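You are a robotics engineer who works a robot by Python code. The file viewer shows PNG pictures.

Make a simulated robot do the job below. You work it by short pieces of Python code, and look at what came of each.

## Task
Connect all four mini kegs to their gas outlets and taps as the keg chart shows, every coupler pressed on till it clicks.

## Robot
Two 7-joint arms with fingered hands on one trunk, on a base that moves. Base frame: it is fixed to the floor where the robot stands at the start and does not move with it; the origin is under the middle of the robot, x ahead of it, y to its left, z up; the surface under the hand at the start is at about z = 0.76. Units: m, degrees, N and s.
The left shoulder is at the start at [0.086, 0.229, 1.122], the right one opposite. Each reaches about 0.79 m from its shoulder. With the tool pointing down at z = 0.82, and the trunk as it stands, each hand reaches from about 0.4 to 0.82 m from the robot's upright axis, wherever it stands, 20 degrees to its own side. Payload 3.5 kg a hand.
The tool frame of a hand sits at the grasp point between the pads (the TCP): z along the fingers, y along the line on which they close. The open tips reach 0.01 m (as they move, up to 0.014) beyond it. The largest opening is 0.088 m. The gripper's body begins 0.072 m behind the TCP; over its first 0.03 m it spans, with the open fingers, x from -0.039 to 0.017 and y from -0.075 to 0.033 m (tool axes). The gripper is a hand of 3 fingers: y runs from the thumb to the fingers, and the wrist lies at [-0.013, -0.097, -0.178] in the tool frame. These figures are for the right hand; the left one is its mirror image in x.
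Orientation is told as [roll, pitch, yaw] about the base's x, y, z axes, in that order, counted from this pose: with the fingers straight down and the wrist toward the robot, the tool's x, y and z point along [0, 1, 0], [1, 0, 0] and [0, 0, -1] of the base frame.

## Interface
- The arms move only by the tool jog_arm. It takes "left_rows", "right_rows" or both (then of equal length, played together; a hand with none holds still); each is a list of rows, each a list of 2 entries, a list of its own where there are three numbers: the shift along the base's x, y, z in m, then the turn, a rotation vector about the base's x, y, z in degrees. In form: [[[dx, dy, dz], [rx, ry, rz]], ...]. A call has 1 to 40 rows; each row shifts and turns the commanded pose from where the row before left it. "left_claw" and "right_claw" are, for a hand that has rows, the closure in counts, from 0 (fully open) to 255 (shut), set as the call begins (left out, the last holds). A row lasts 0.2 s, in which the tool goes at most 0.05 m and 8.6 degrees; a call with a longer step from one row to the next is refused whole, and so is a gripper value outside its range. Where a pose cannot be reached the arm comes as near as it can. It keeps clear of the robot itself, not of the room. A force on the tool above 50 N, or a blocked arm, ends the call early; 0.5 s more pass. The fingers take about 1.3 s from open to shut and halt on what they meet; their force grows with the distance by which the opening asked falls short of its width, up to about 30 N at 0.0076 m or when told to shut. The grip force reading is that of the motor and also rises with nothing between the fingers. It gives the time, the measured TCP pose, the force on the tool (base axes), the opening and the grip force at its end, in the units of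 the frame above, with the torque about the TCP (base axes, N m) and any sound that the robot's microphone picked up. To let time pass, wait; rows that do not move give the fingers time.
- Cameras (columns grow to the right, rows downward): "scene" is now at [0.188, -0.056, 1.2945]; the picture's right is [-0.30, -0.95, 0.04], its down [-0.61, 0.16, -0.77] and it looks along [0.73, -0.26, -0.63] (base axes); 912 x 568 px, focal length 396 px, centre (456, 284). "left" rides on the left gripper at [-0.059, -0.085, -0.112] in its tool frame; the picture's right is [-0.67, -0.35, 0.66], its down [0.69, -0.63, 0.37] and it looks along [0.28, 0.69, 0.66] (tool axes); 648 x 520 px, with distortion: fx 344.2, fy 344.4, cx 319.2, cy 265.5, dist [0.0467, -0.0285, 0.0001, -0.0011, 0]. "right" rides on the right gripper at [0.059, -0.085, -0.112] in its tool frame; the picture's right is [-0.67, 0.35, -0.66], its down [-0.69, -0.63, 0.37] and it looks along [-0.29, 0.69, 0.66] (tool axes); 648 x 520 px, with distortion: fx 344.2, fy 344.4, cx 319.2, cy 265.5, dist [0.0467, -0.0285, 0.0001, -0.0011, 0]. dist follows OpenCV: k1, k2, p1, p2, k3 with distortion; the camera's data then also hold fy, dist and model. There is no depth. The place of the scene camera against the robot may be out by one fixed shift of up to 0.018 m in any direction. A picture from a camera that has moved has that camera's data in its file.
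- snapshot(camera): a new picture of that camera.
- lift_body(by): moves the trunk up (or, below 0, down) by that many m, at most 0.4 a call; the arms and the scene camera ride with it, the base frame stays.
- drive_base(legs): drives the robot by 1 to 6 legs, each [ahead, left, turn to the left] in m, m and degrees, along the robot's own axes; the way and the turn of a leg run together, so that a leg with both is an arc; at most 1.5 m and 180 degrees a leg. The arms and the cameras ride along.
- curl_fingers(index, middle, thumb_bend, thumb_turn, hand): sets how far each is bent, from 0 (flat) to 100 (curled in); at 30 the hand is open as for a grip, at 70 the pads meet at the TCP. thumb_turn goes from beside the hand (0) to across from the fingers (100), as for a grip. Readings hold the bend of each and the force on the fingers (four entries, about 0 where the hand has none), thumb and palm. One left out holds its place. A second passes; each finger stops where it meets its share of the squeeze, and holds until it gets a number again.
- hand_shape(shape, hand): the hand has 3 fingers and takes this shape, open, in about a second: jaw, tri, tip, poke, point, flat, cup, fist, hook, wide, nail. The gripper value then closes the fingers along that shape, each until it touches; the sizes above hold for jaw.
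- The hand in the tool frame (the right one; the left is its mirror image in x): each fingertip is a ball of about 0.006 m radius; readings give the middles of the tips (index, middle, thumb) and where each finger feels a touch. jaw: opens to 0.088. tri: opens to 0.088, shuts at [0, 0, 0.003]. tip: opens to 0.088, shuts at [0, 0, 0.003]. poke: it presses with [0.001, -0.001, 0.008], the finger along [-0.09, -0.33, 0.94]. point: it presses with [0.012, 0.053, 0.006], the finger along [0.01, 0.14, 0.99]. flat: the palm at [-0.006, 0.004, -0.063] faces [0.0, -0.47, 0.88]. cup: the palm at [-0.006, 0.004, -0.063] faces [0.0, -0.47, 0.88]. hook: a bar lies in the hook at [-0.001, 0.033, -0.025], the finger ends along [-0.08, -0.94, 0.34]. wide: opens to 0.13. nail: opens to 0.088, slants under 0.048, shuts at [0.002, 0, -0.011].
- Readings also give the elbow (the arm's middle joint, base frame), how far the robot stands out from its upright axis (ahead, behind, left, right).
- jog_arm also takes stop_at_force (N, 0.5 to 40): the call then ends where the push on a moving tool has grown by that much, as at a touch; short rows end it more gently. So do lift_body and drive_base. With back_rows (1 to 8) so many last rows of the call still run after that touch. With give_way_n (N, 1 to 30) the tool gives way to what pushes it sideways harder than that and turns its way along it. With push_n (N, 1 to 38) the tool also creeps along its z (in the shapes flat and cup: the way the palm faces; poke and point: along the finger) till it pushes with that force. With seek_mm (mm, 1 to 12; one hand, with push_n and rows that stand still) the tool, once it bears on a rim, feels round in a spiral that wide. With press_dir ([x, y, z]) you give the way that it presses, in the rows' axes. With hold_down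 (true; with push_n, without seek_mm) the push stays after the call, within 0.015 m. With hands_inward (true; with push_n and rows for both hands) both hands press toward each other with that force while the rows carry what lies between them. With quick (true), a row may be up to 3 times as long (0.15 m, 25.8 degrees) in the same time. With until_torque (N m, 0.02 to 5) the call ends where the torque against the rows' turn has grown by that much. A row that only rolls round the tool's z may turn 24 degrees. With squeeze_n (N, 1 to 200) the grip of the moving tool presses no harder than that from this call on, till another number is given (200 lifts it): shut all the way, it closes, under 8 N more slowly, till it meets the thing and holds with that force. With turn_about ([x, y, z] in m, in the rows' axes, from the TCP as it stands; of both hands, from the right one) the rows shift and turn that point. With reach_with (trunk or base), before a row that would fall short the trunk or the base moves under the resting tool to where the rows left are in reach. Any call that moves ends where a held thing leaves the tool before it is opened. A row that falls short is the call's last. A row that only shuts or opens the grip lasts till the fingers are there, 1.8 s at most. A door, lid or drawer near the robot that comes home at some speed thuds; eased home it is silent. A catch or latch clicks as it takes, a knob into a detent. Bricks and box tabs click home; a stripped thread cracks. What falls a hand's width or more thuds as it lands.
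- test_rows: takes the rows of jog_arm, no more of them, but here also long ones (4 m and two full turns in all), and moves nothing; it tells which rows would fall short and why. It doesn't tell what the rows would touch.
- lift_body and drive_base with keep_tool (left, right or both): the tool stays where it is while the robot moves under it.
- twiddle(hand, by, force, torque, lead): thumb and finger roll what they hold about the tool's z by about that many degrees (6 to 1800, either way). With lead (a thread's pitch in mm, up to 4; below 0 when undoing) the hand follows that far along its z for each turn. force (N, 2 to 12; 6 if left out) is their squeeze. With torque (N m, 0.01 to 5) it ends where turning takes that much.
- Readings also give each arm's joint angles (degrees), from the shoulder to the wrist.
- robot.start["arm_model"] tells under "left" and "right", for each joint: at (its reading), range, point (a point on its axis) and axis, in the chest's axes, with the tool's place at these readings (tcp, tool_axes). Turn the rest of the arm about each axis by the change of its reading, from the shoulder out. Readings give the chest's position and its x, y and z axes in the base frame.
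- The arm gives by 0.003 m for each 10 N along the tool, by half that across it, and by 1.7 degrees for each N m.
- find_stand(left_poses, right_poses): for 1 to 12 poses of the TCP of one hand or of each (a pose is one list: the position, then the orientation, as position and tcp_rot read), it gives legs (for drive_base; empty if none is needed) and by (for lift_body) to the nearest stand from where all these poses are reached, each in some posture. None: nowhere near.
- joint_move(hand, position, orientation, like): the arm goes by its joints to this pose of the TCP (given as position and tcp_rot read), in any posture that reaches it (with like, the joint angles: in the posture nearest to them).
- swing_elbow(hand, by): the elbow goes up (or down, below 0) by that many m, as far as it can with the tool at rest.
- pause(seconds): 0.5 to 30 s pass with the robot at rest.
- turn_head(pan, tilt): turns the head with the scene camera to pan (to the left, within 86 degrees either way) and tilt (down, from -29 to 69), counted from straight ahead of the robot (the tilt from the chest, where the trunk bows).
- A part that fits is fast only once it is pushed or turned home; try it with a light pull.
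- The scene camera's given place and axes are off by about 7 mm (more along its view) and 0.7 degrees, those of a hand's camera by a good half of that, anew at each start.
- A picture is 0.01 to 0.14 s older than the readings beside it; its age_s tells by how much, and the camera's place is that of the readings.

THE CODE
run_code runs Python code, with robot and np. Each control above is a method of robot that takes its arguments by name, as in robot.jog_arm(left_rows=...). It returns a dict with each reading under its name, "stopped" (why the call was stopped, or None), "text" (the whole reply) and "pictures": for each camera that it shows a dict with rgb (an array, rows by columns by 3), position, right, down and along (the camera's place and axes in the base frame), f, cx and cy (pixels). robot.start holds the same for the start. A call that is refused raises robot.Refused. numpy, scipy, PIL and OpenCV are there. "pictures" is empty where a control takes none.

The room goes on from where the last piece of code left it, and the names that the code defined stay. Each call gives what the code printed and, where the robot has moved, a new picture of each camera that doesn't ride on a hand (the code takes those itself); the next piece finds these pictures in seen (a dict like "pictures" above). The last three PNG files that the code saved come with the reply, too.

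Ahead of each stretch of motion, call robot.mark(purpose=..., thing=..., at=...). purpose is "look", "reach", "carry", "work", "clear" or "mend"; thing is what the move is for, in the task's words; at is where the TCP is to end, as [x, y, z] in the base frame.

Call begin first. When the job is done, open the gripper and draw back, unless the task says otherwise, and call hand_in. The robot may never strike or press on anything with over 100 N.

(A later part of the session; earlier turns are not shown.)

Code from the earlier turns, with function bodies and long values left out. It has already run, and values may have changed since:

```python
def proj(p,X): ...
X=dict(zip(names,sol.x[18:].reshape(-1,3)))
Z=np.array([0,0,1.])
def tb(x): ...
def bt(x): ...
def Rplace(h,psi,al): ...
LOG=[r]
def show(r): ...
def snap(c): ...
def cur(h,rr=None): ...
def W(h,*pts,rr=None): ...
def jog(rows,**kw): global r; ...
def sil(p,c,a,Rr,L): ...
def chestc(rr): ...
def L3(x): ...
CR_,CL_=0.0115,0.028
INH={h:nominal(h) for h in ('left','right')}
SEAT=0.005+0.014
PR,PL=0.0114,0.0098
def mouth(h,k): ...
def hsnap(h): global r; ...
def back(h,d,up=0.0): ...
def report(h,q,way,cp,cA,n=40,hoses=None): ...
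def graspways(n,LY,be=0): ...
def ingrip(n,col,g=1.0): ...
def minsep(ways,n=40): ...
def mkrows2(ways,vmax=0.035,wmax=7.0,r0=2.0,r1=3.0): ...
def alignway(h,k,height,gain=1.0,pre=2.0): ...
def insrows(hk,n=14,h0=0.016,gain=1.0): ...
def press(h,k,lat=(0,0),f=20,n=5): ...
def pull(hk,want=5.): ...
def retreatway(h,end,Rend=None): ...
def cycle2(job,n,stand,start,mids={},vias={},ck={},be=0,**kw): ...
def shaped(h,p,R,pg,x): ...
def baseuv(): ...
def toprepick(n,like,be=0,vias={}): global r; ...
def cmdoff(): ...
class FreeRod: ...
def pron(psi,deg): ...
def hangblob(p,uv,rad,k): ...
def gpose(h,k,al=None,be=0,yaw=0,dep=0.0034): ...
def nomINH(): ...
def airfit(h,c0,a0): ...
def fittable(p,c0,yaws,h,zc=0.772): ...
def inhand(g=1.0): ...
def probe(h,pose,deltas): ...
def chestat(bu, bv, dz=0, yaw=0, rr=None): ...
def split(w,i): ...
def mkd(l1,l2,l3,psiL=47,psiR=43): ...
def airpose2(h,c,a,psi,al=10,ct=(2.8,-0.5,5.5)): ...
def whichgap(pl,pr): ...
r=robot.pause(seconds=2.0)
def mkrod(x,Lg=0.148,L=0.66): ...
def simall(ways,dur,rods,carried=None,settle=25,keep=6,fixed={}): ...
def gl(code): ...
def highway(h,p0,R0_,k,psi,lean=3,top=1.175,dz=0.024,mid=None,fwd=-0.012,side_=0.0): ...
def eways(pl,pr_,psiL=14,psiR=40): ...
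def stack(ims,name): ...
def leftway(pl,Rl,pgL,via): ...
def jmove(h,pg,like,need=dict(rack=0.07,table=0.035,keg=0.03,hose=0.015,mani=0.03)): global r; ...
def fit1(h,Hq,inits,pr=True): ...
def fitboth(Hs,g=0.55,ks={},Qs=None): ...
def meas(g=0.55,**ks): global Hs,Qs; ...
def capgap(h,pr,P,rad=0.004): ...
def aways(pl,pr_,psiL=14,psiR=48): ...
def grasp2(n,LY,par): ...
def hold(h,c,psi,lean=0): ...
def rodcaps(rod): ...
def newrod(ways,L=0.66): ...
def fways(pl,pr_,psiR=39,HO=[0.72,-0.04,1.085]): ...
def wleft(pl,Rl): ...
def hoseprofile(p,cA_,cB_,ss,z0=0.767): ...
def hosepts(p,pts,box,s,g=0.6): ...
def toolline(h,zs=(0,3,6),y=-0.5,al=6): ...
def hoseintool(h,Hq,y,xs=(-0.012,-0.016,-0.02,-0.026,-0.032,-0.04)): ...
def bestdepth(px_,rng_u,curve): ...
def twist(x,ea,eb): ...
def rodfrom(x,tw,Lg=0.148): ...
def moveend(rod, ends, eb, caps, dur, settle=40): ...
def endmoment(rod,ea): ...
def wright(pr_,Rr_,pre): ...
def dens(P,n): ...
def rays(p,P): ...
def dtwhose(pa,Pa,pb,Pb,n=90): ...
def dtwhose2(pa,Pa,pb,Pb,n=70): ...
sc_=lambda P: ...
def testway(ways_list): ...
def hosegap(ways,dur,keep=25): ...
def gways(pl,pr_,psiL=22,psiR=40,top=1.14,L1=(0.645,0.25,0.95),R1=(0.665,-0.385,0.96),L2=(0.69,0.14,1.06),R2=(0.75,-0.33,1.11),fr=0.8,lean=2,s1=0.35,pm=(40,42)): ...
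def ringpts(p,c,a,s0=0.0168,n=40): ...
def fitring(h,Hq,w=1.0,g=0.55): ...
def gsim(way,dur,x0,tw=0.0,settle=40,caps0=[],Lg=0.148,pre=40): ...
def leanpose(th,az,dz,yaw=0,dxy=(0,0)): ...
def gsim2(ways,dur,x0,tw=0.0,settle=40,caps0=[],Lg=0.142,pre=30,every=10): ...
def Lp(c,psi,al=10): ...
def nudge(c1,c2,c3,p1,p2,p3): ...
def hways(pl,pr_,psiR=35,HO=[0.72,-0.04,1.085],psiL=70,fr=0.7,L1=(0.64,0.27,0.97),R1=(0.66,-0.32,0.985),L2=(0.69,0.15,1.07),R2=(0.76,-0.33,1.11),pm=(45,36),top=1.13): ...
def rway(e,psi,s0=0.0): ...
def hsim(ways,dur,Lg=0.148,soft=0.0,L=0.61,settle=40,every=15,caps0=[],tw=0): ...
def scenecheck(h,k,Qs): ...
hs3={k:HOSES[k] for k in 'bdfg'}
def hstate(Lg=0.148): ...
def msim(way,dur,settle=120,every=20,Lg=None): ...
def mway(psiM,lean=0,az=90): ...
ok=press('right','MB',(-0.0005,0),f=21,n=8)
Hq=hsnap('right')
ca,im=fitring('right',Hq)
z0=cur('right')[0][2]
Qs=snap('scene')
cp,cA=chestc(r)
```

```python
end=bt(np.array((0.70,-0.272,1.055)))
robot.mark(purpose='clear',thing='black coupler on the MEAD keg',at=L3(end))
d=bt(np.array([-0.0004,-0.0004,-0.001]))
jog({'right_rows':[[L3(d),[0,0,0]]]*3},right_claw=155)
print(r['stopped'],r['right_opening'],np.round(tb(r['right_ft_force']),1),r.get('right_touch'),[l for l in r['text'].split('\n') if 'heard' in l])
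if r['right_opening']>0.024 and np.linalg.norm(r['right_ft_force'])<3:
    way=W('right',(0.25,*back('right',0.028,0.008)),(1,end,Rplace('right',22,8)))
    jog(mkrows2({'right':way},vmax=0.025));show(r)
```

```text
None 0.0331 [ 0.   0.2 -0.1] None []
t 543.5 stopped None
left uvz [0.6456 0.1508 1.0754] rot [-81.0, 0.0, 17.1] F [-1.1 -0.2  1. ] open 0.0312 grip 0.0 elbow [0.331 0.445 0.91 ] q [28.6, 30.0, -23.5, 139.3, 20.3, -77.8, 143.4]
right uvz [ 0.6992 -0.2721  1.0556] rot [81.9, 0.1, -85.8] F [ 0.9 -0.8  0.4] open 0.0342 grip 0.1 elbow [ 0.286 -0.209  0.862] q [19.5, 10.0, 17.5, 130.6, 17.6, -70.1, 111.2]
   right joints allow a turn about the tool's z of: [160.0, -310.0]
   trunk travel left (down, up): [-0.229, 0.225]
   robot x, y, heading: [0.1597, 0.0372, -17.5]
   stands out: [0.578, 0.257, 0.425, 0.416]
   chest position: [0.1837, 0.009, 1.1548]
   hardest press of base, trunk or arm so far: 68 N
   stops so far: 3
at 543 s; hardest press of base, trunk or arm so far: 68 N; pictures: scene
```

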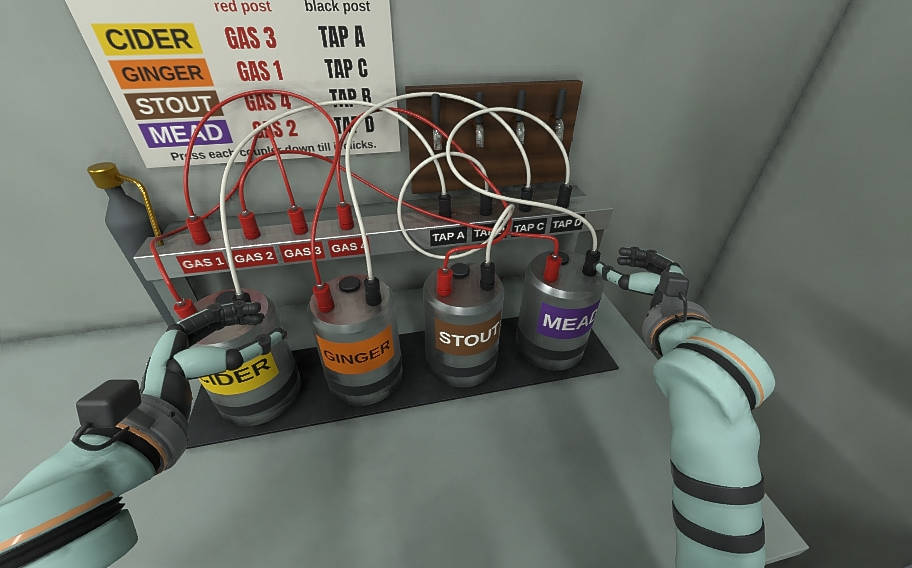

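```python
from PIL import Image, ImageDraw
Qs=snap('scene');QL=snap('left');QR=snap('right')
keys=['G1','G2','G3','G4','TA','TB','TC','TD','CR','CB','GR','GB','SR','SB','MR','MB']
def tile(Q,k,half=22,sc=7):
    c=X[k+'c']+SEAT*Z
    u,v=proj(Q,c)[0].astype(int);box=(u-half,v-half,u+half,v+half)
    H_,W_=Q['rgb'].shape[:2]
    im=Image.fromarray((255*(Q['rgb']/255.)**0.65).astype(np.uint8)).crop(box).resize((2*half*sc,2*half*sc),Image.BICUBIC);d=ImageDraw.Draw(im)
    hh=(sil(Q,c,Z,CR_,CL_)-box[:2]+.5)*sc
    for x,y in hh[::1]: d.ellipse([x-1,y-1,x+1,y+1],fill='yellow')
    d.text((4,4),k,fill='cyan');return im
ts=[tile(Qs,k) for k in keys];w=ts[0].size[0]
M=Image.new('RGB',(4*w,4*w))
for i,t in enumerate(ts): M.paste(t,((i%4)*w,(i//4)*w))
M.save('/tmp/a.png')
Image.fromarray((255*(QL['rgb']/255.)**0.7).astype(np.uint8)).resize((1296,1040),Image.BICUBIC).save('/tmp/b.png')
Image.fromarray((255*(QR['rgb']/255.)**0.7).astype(np.uint8)).resize((1296,1040),Image.BICUBIC).save('/tmp/c.png')
print(SEAT,CL_,PL)
```

```text
0.019 0.028 0.0098
at 543 s; hardest press of base, trunk or arm so far: 68 N; pictures: a.png, b.png, c.png
```

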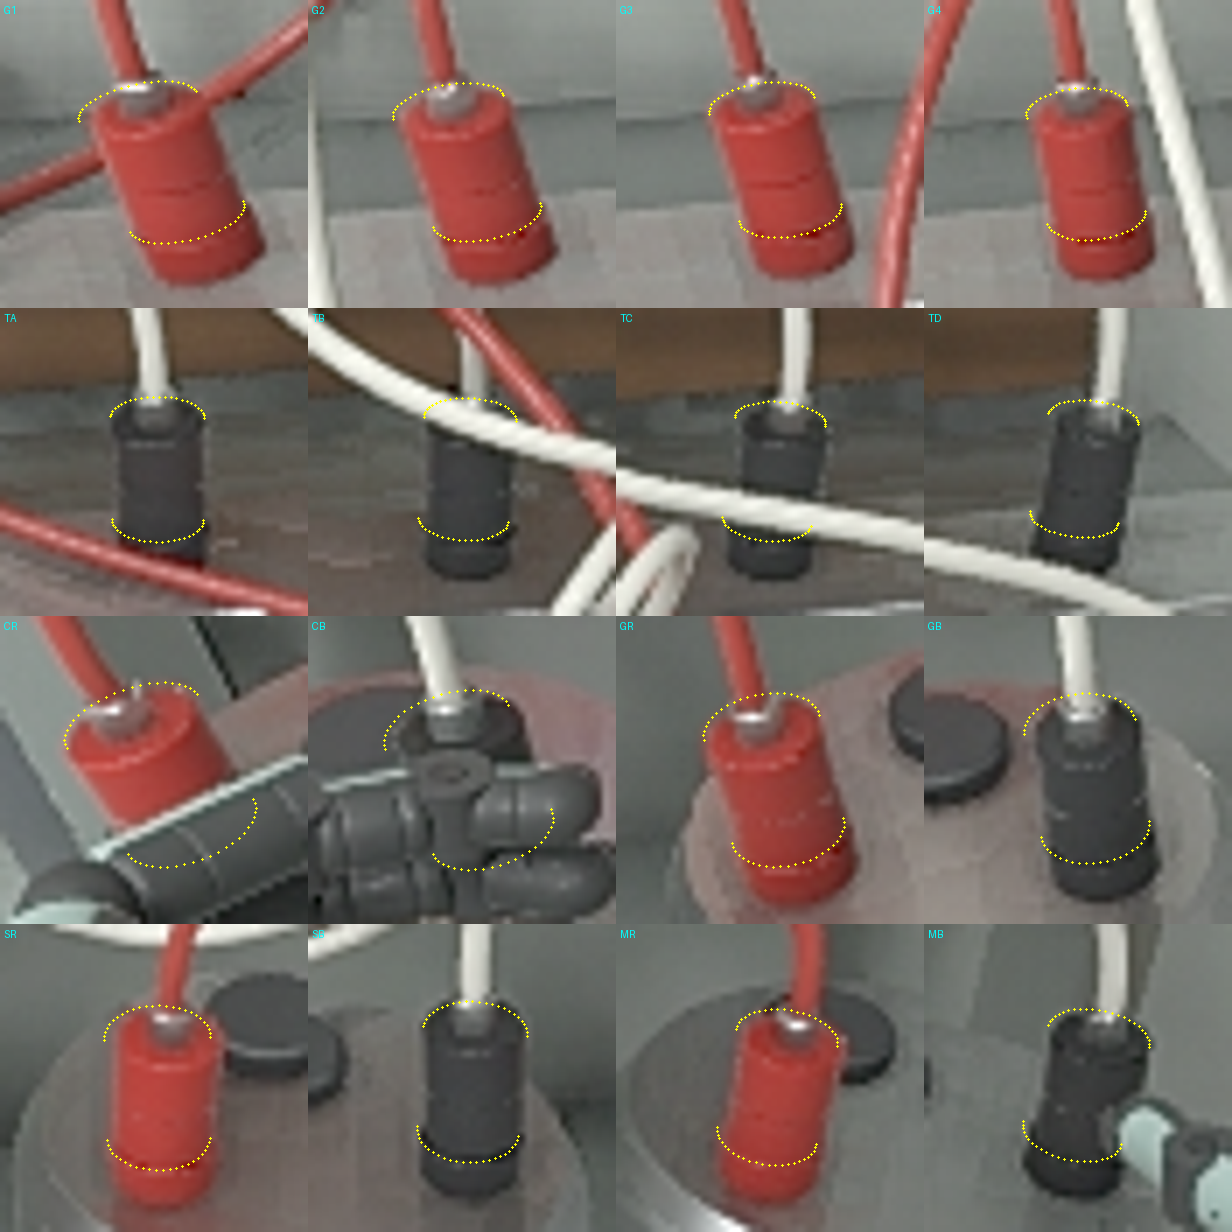

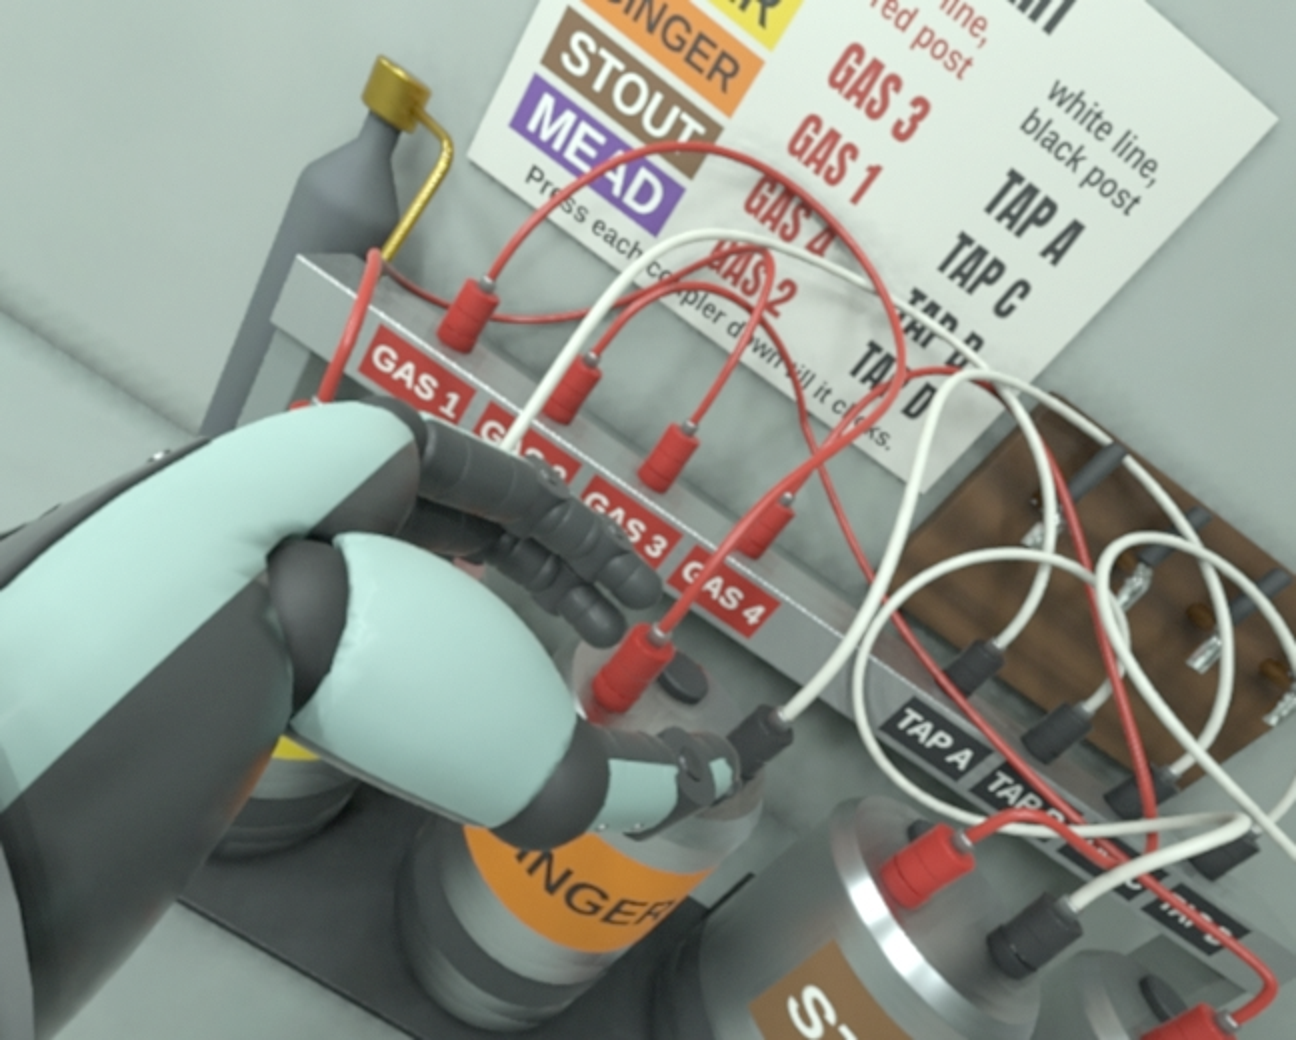

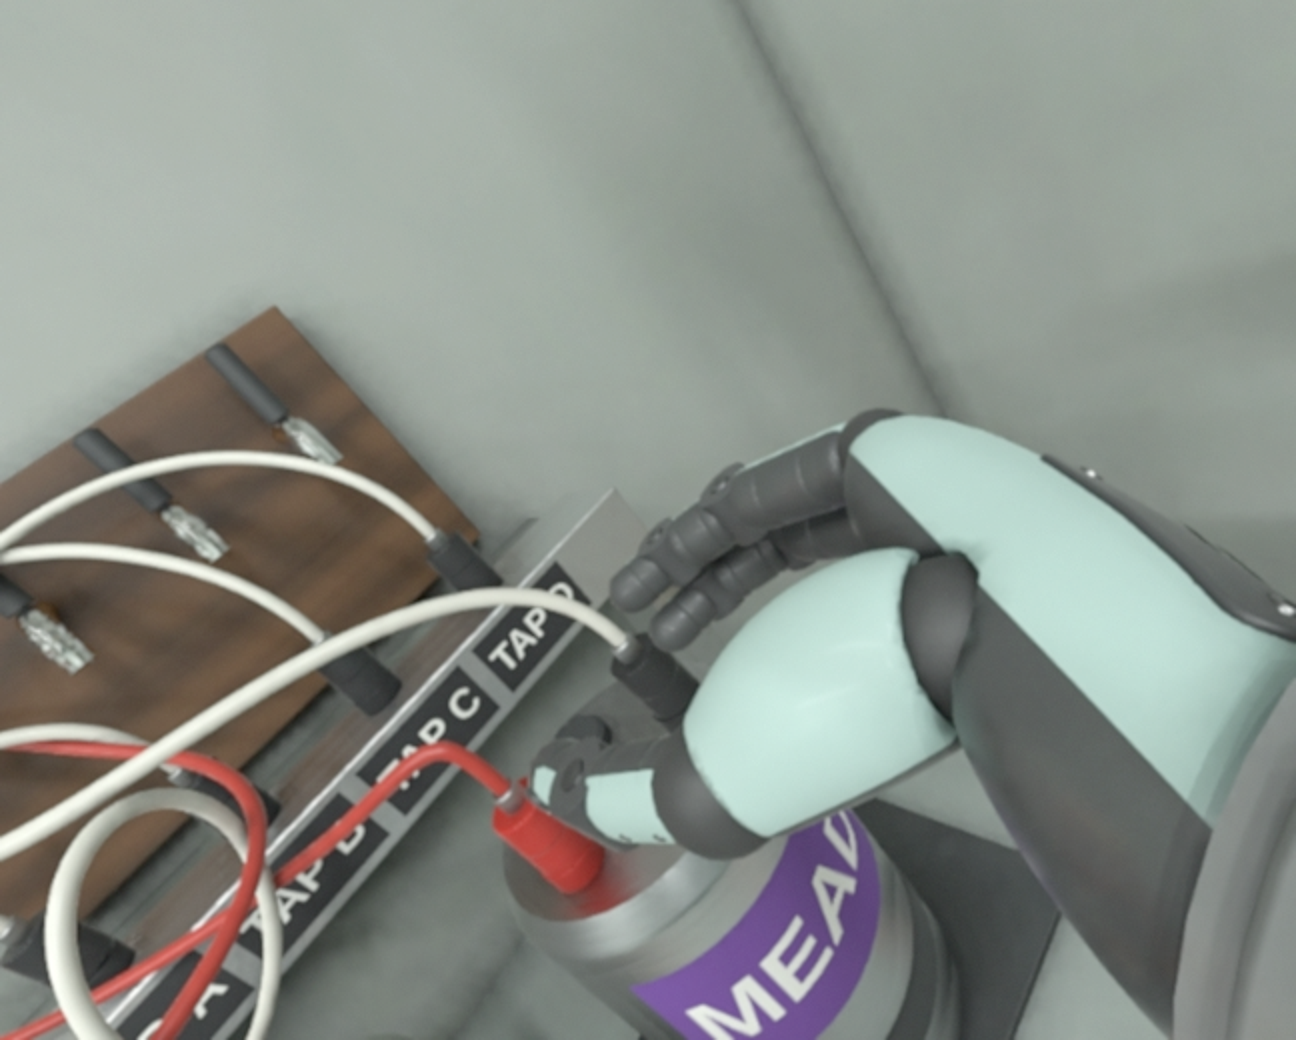

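```python
for x in LOG:
    s=[l for l in x['text'].split('\n') if l.startswith('heard')]
    if s: print(x['t'],s)
Qs=snap('scene')
Image.fromarray((255*(Qs['rgb']/255.)**0.8).astype(np.uint8)).crop((120,60,660,440)).resize((1620,1140),Image.LANCZOS).save('/tmp/a.png')
```

```text
55.1 ['heard: snap']
118.3 ['heard: snap']
149.7 ['heard: snap']
151.2 ['heard: snap']
268.4 ['heard: snap']
294.4 ['heard: snap']
322.9 ['heard: snap']
324.8 ['heard: snap']
358.1 ['heard: snap']
360.1 ['heard: snap']
398.9 ['heard: snap']
426.6 ['heard: snap']
453.6 ['heard: snap']
455.8 ['heard: snap']
457.4 ['heard: pop']
464.1 ['heard: pop, snap']
478.0 ['heard: snap']
516.2 ['heard: snap']
538.7 ['heard: snap']
at 543 s; hardest press of base, trunk or arm so far: 68 N; pictures: a.png
```

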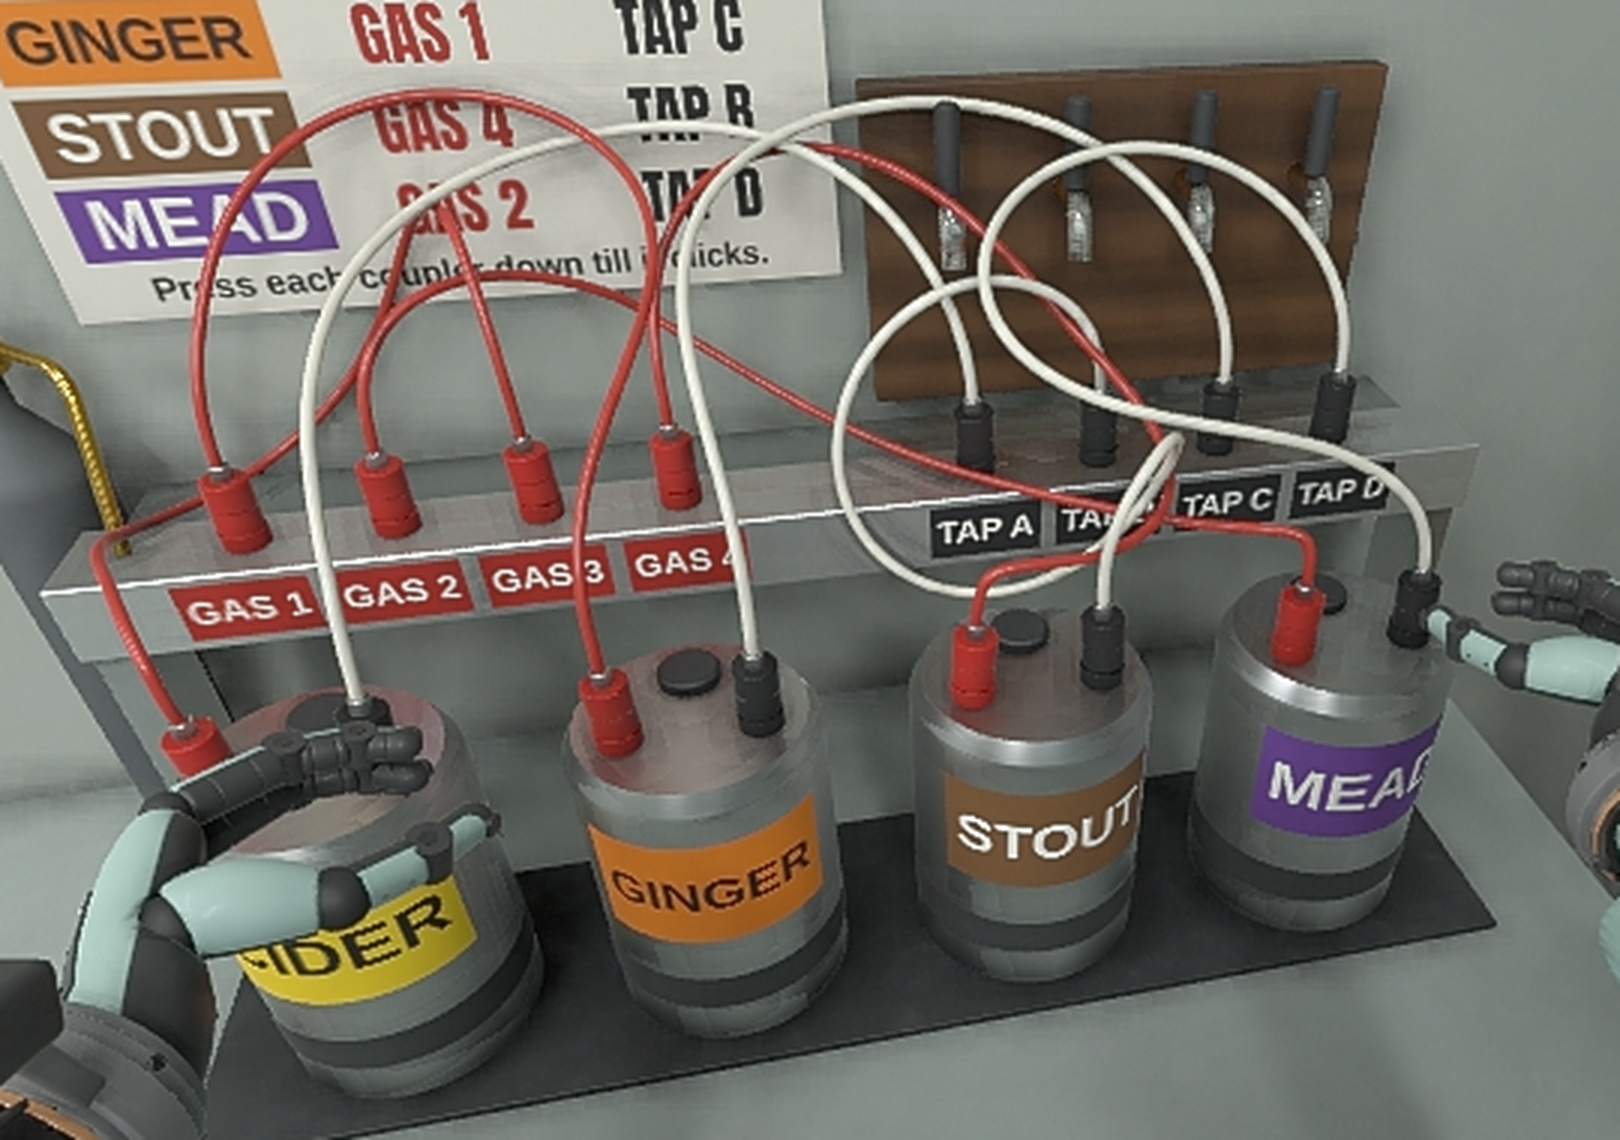

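Request:
hand_in()

```text
Handed in.
```

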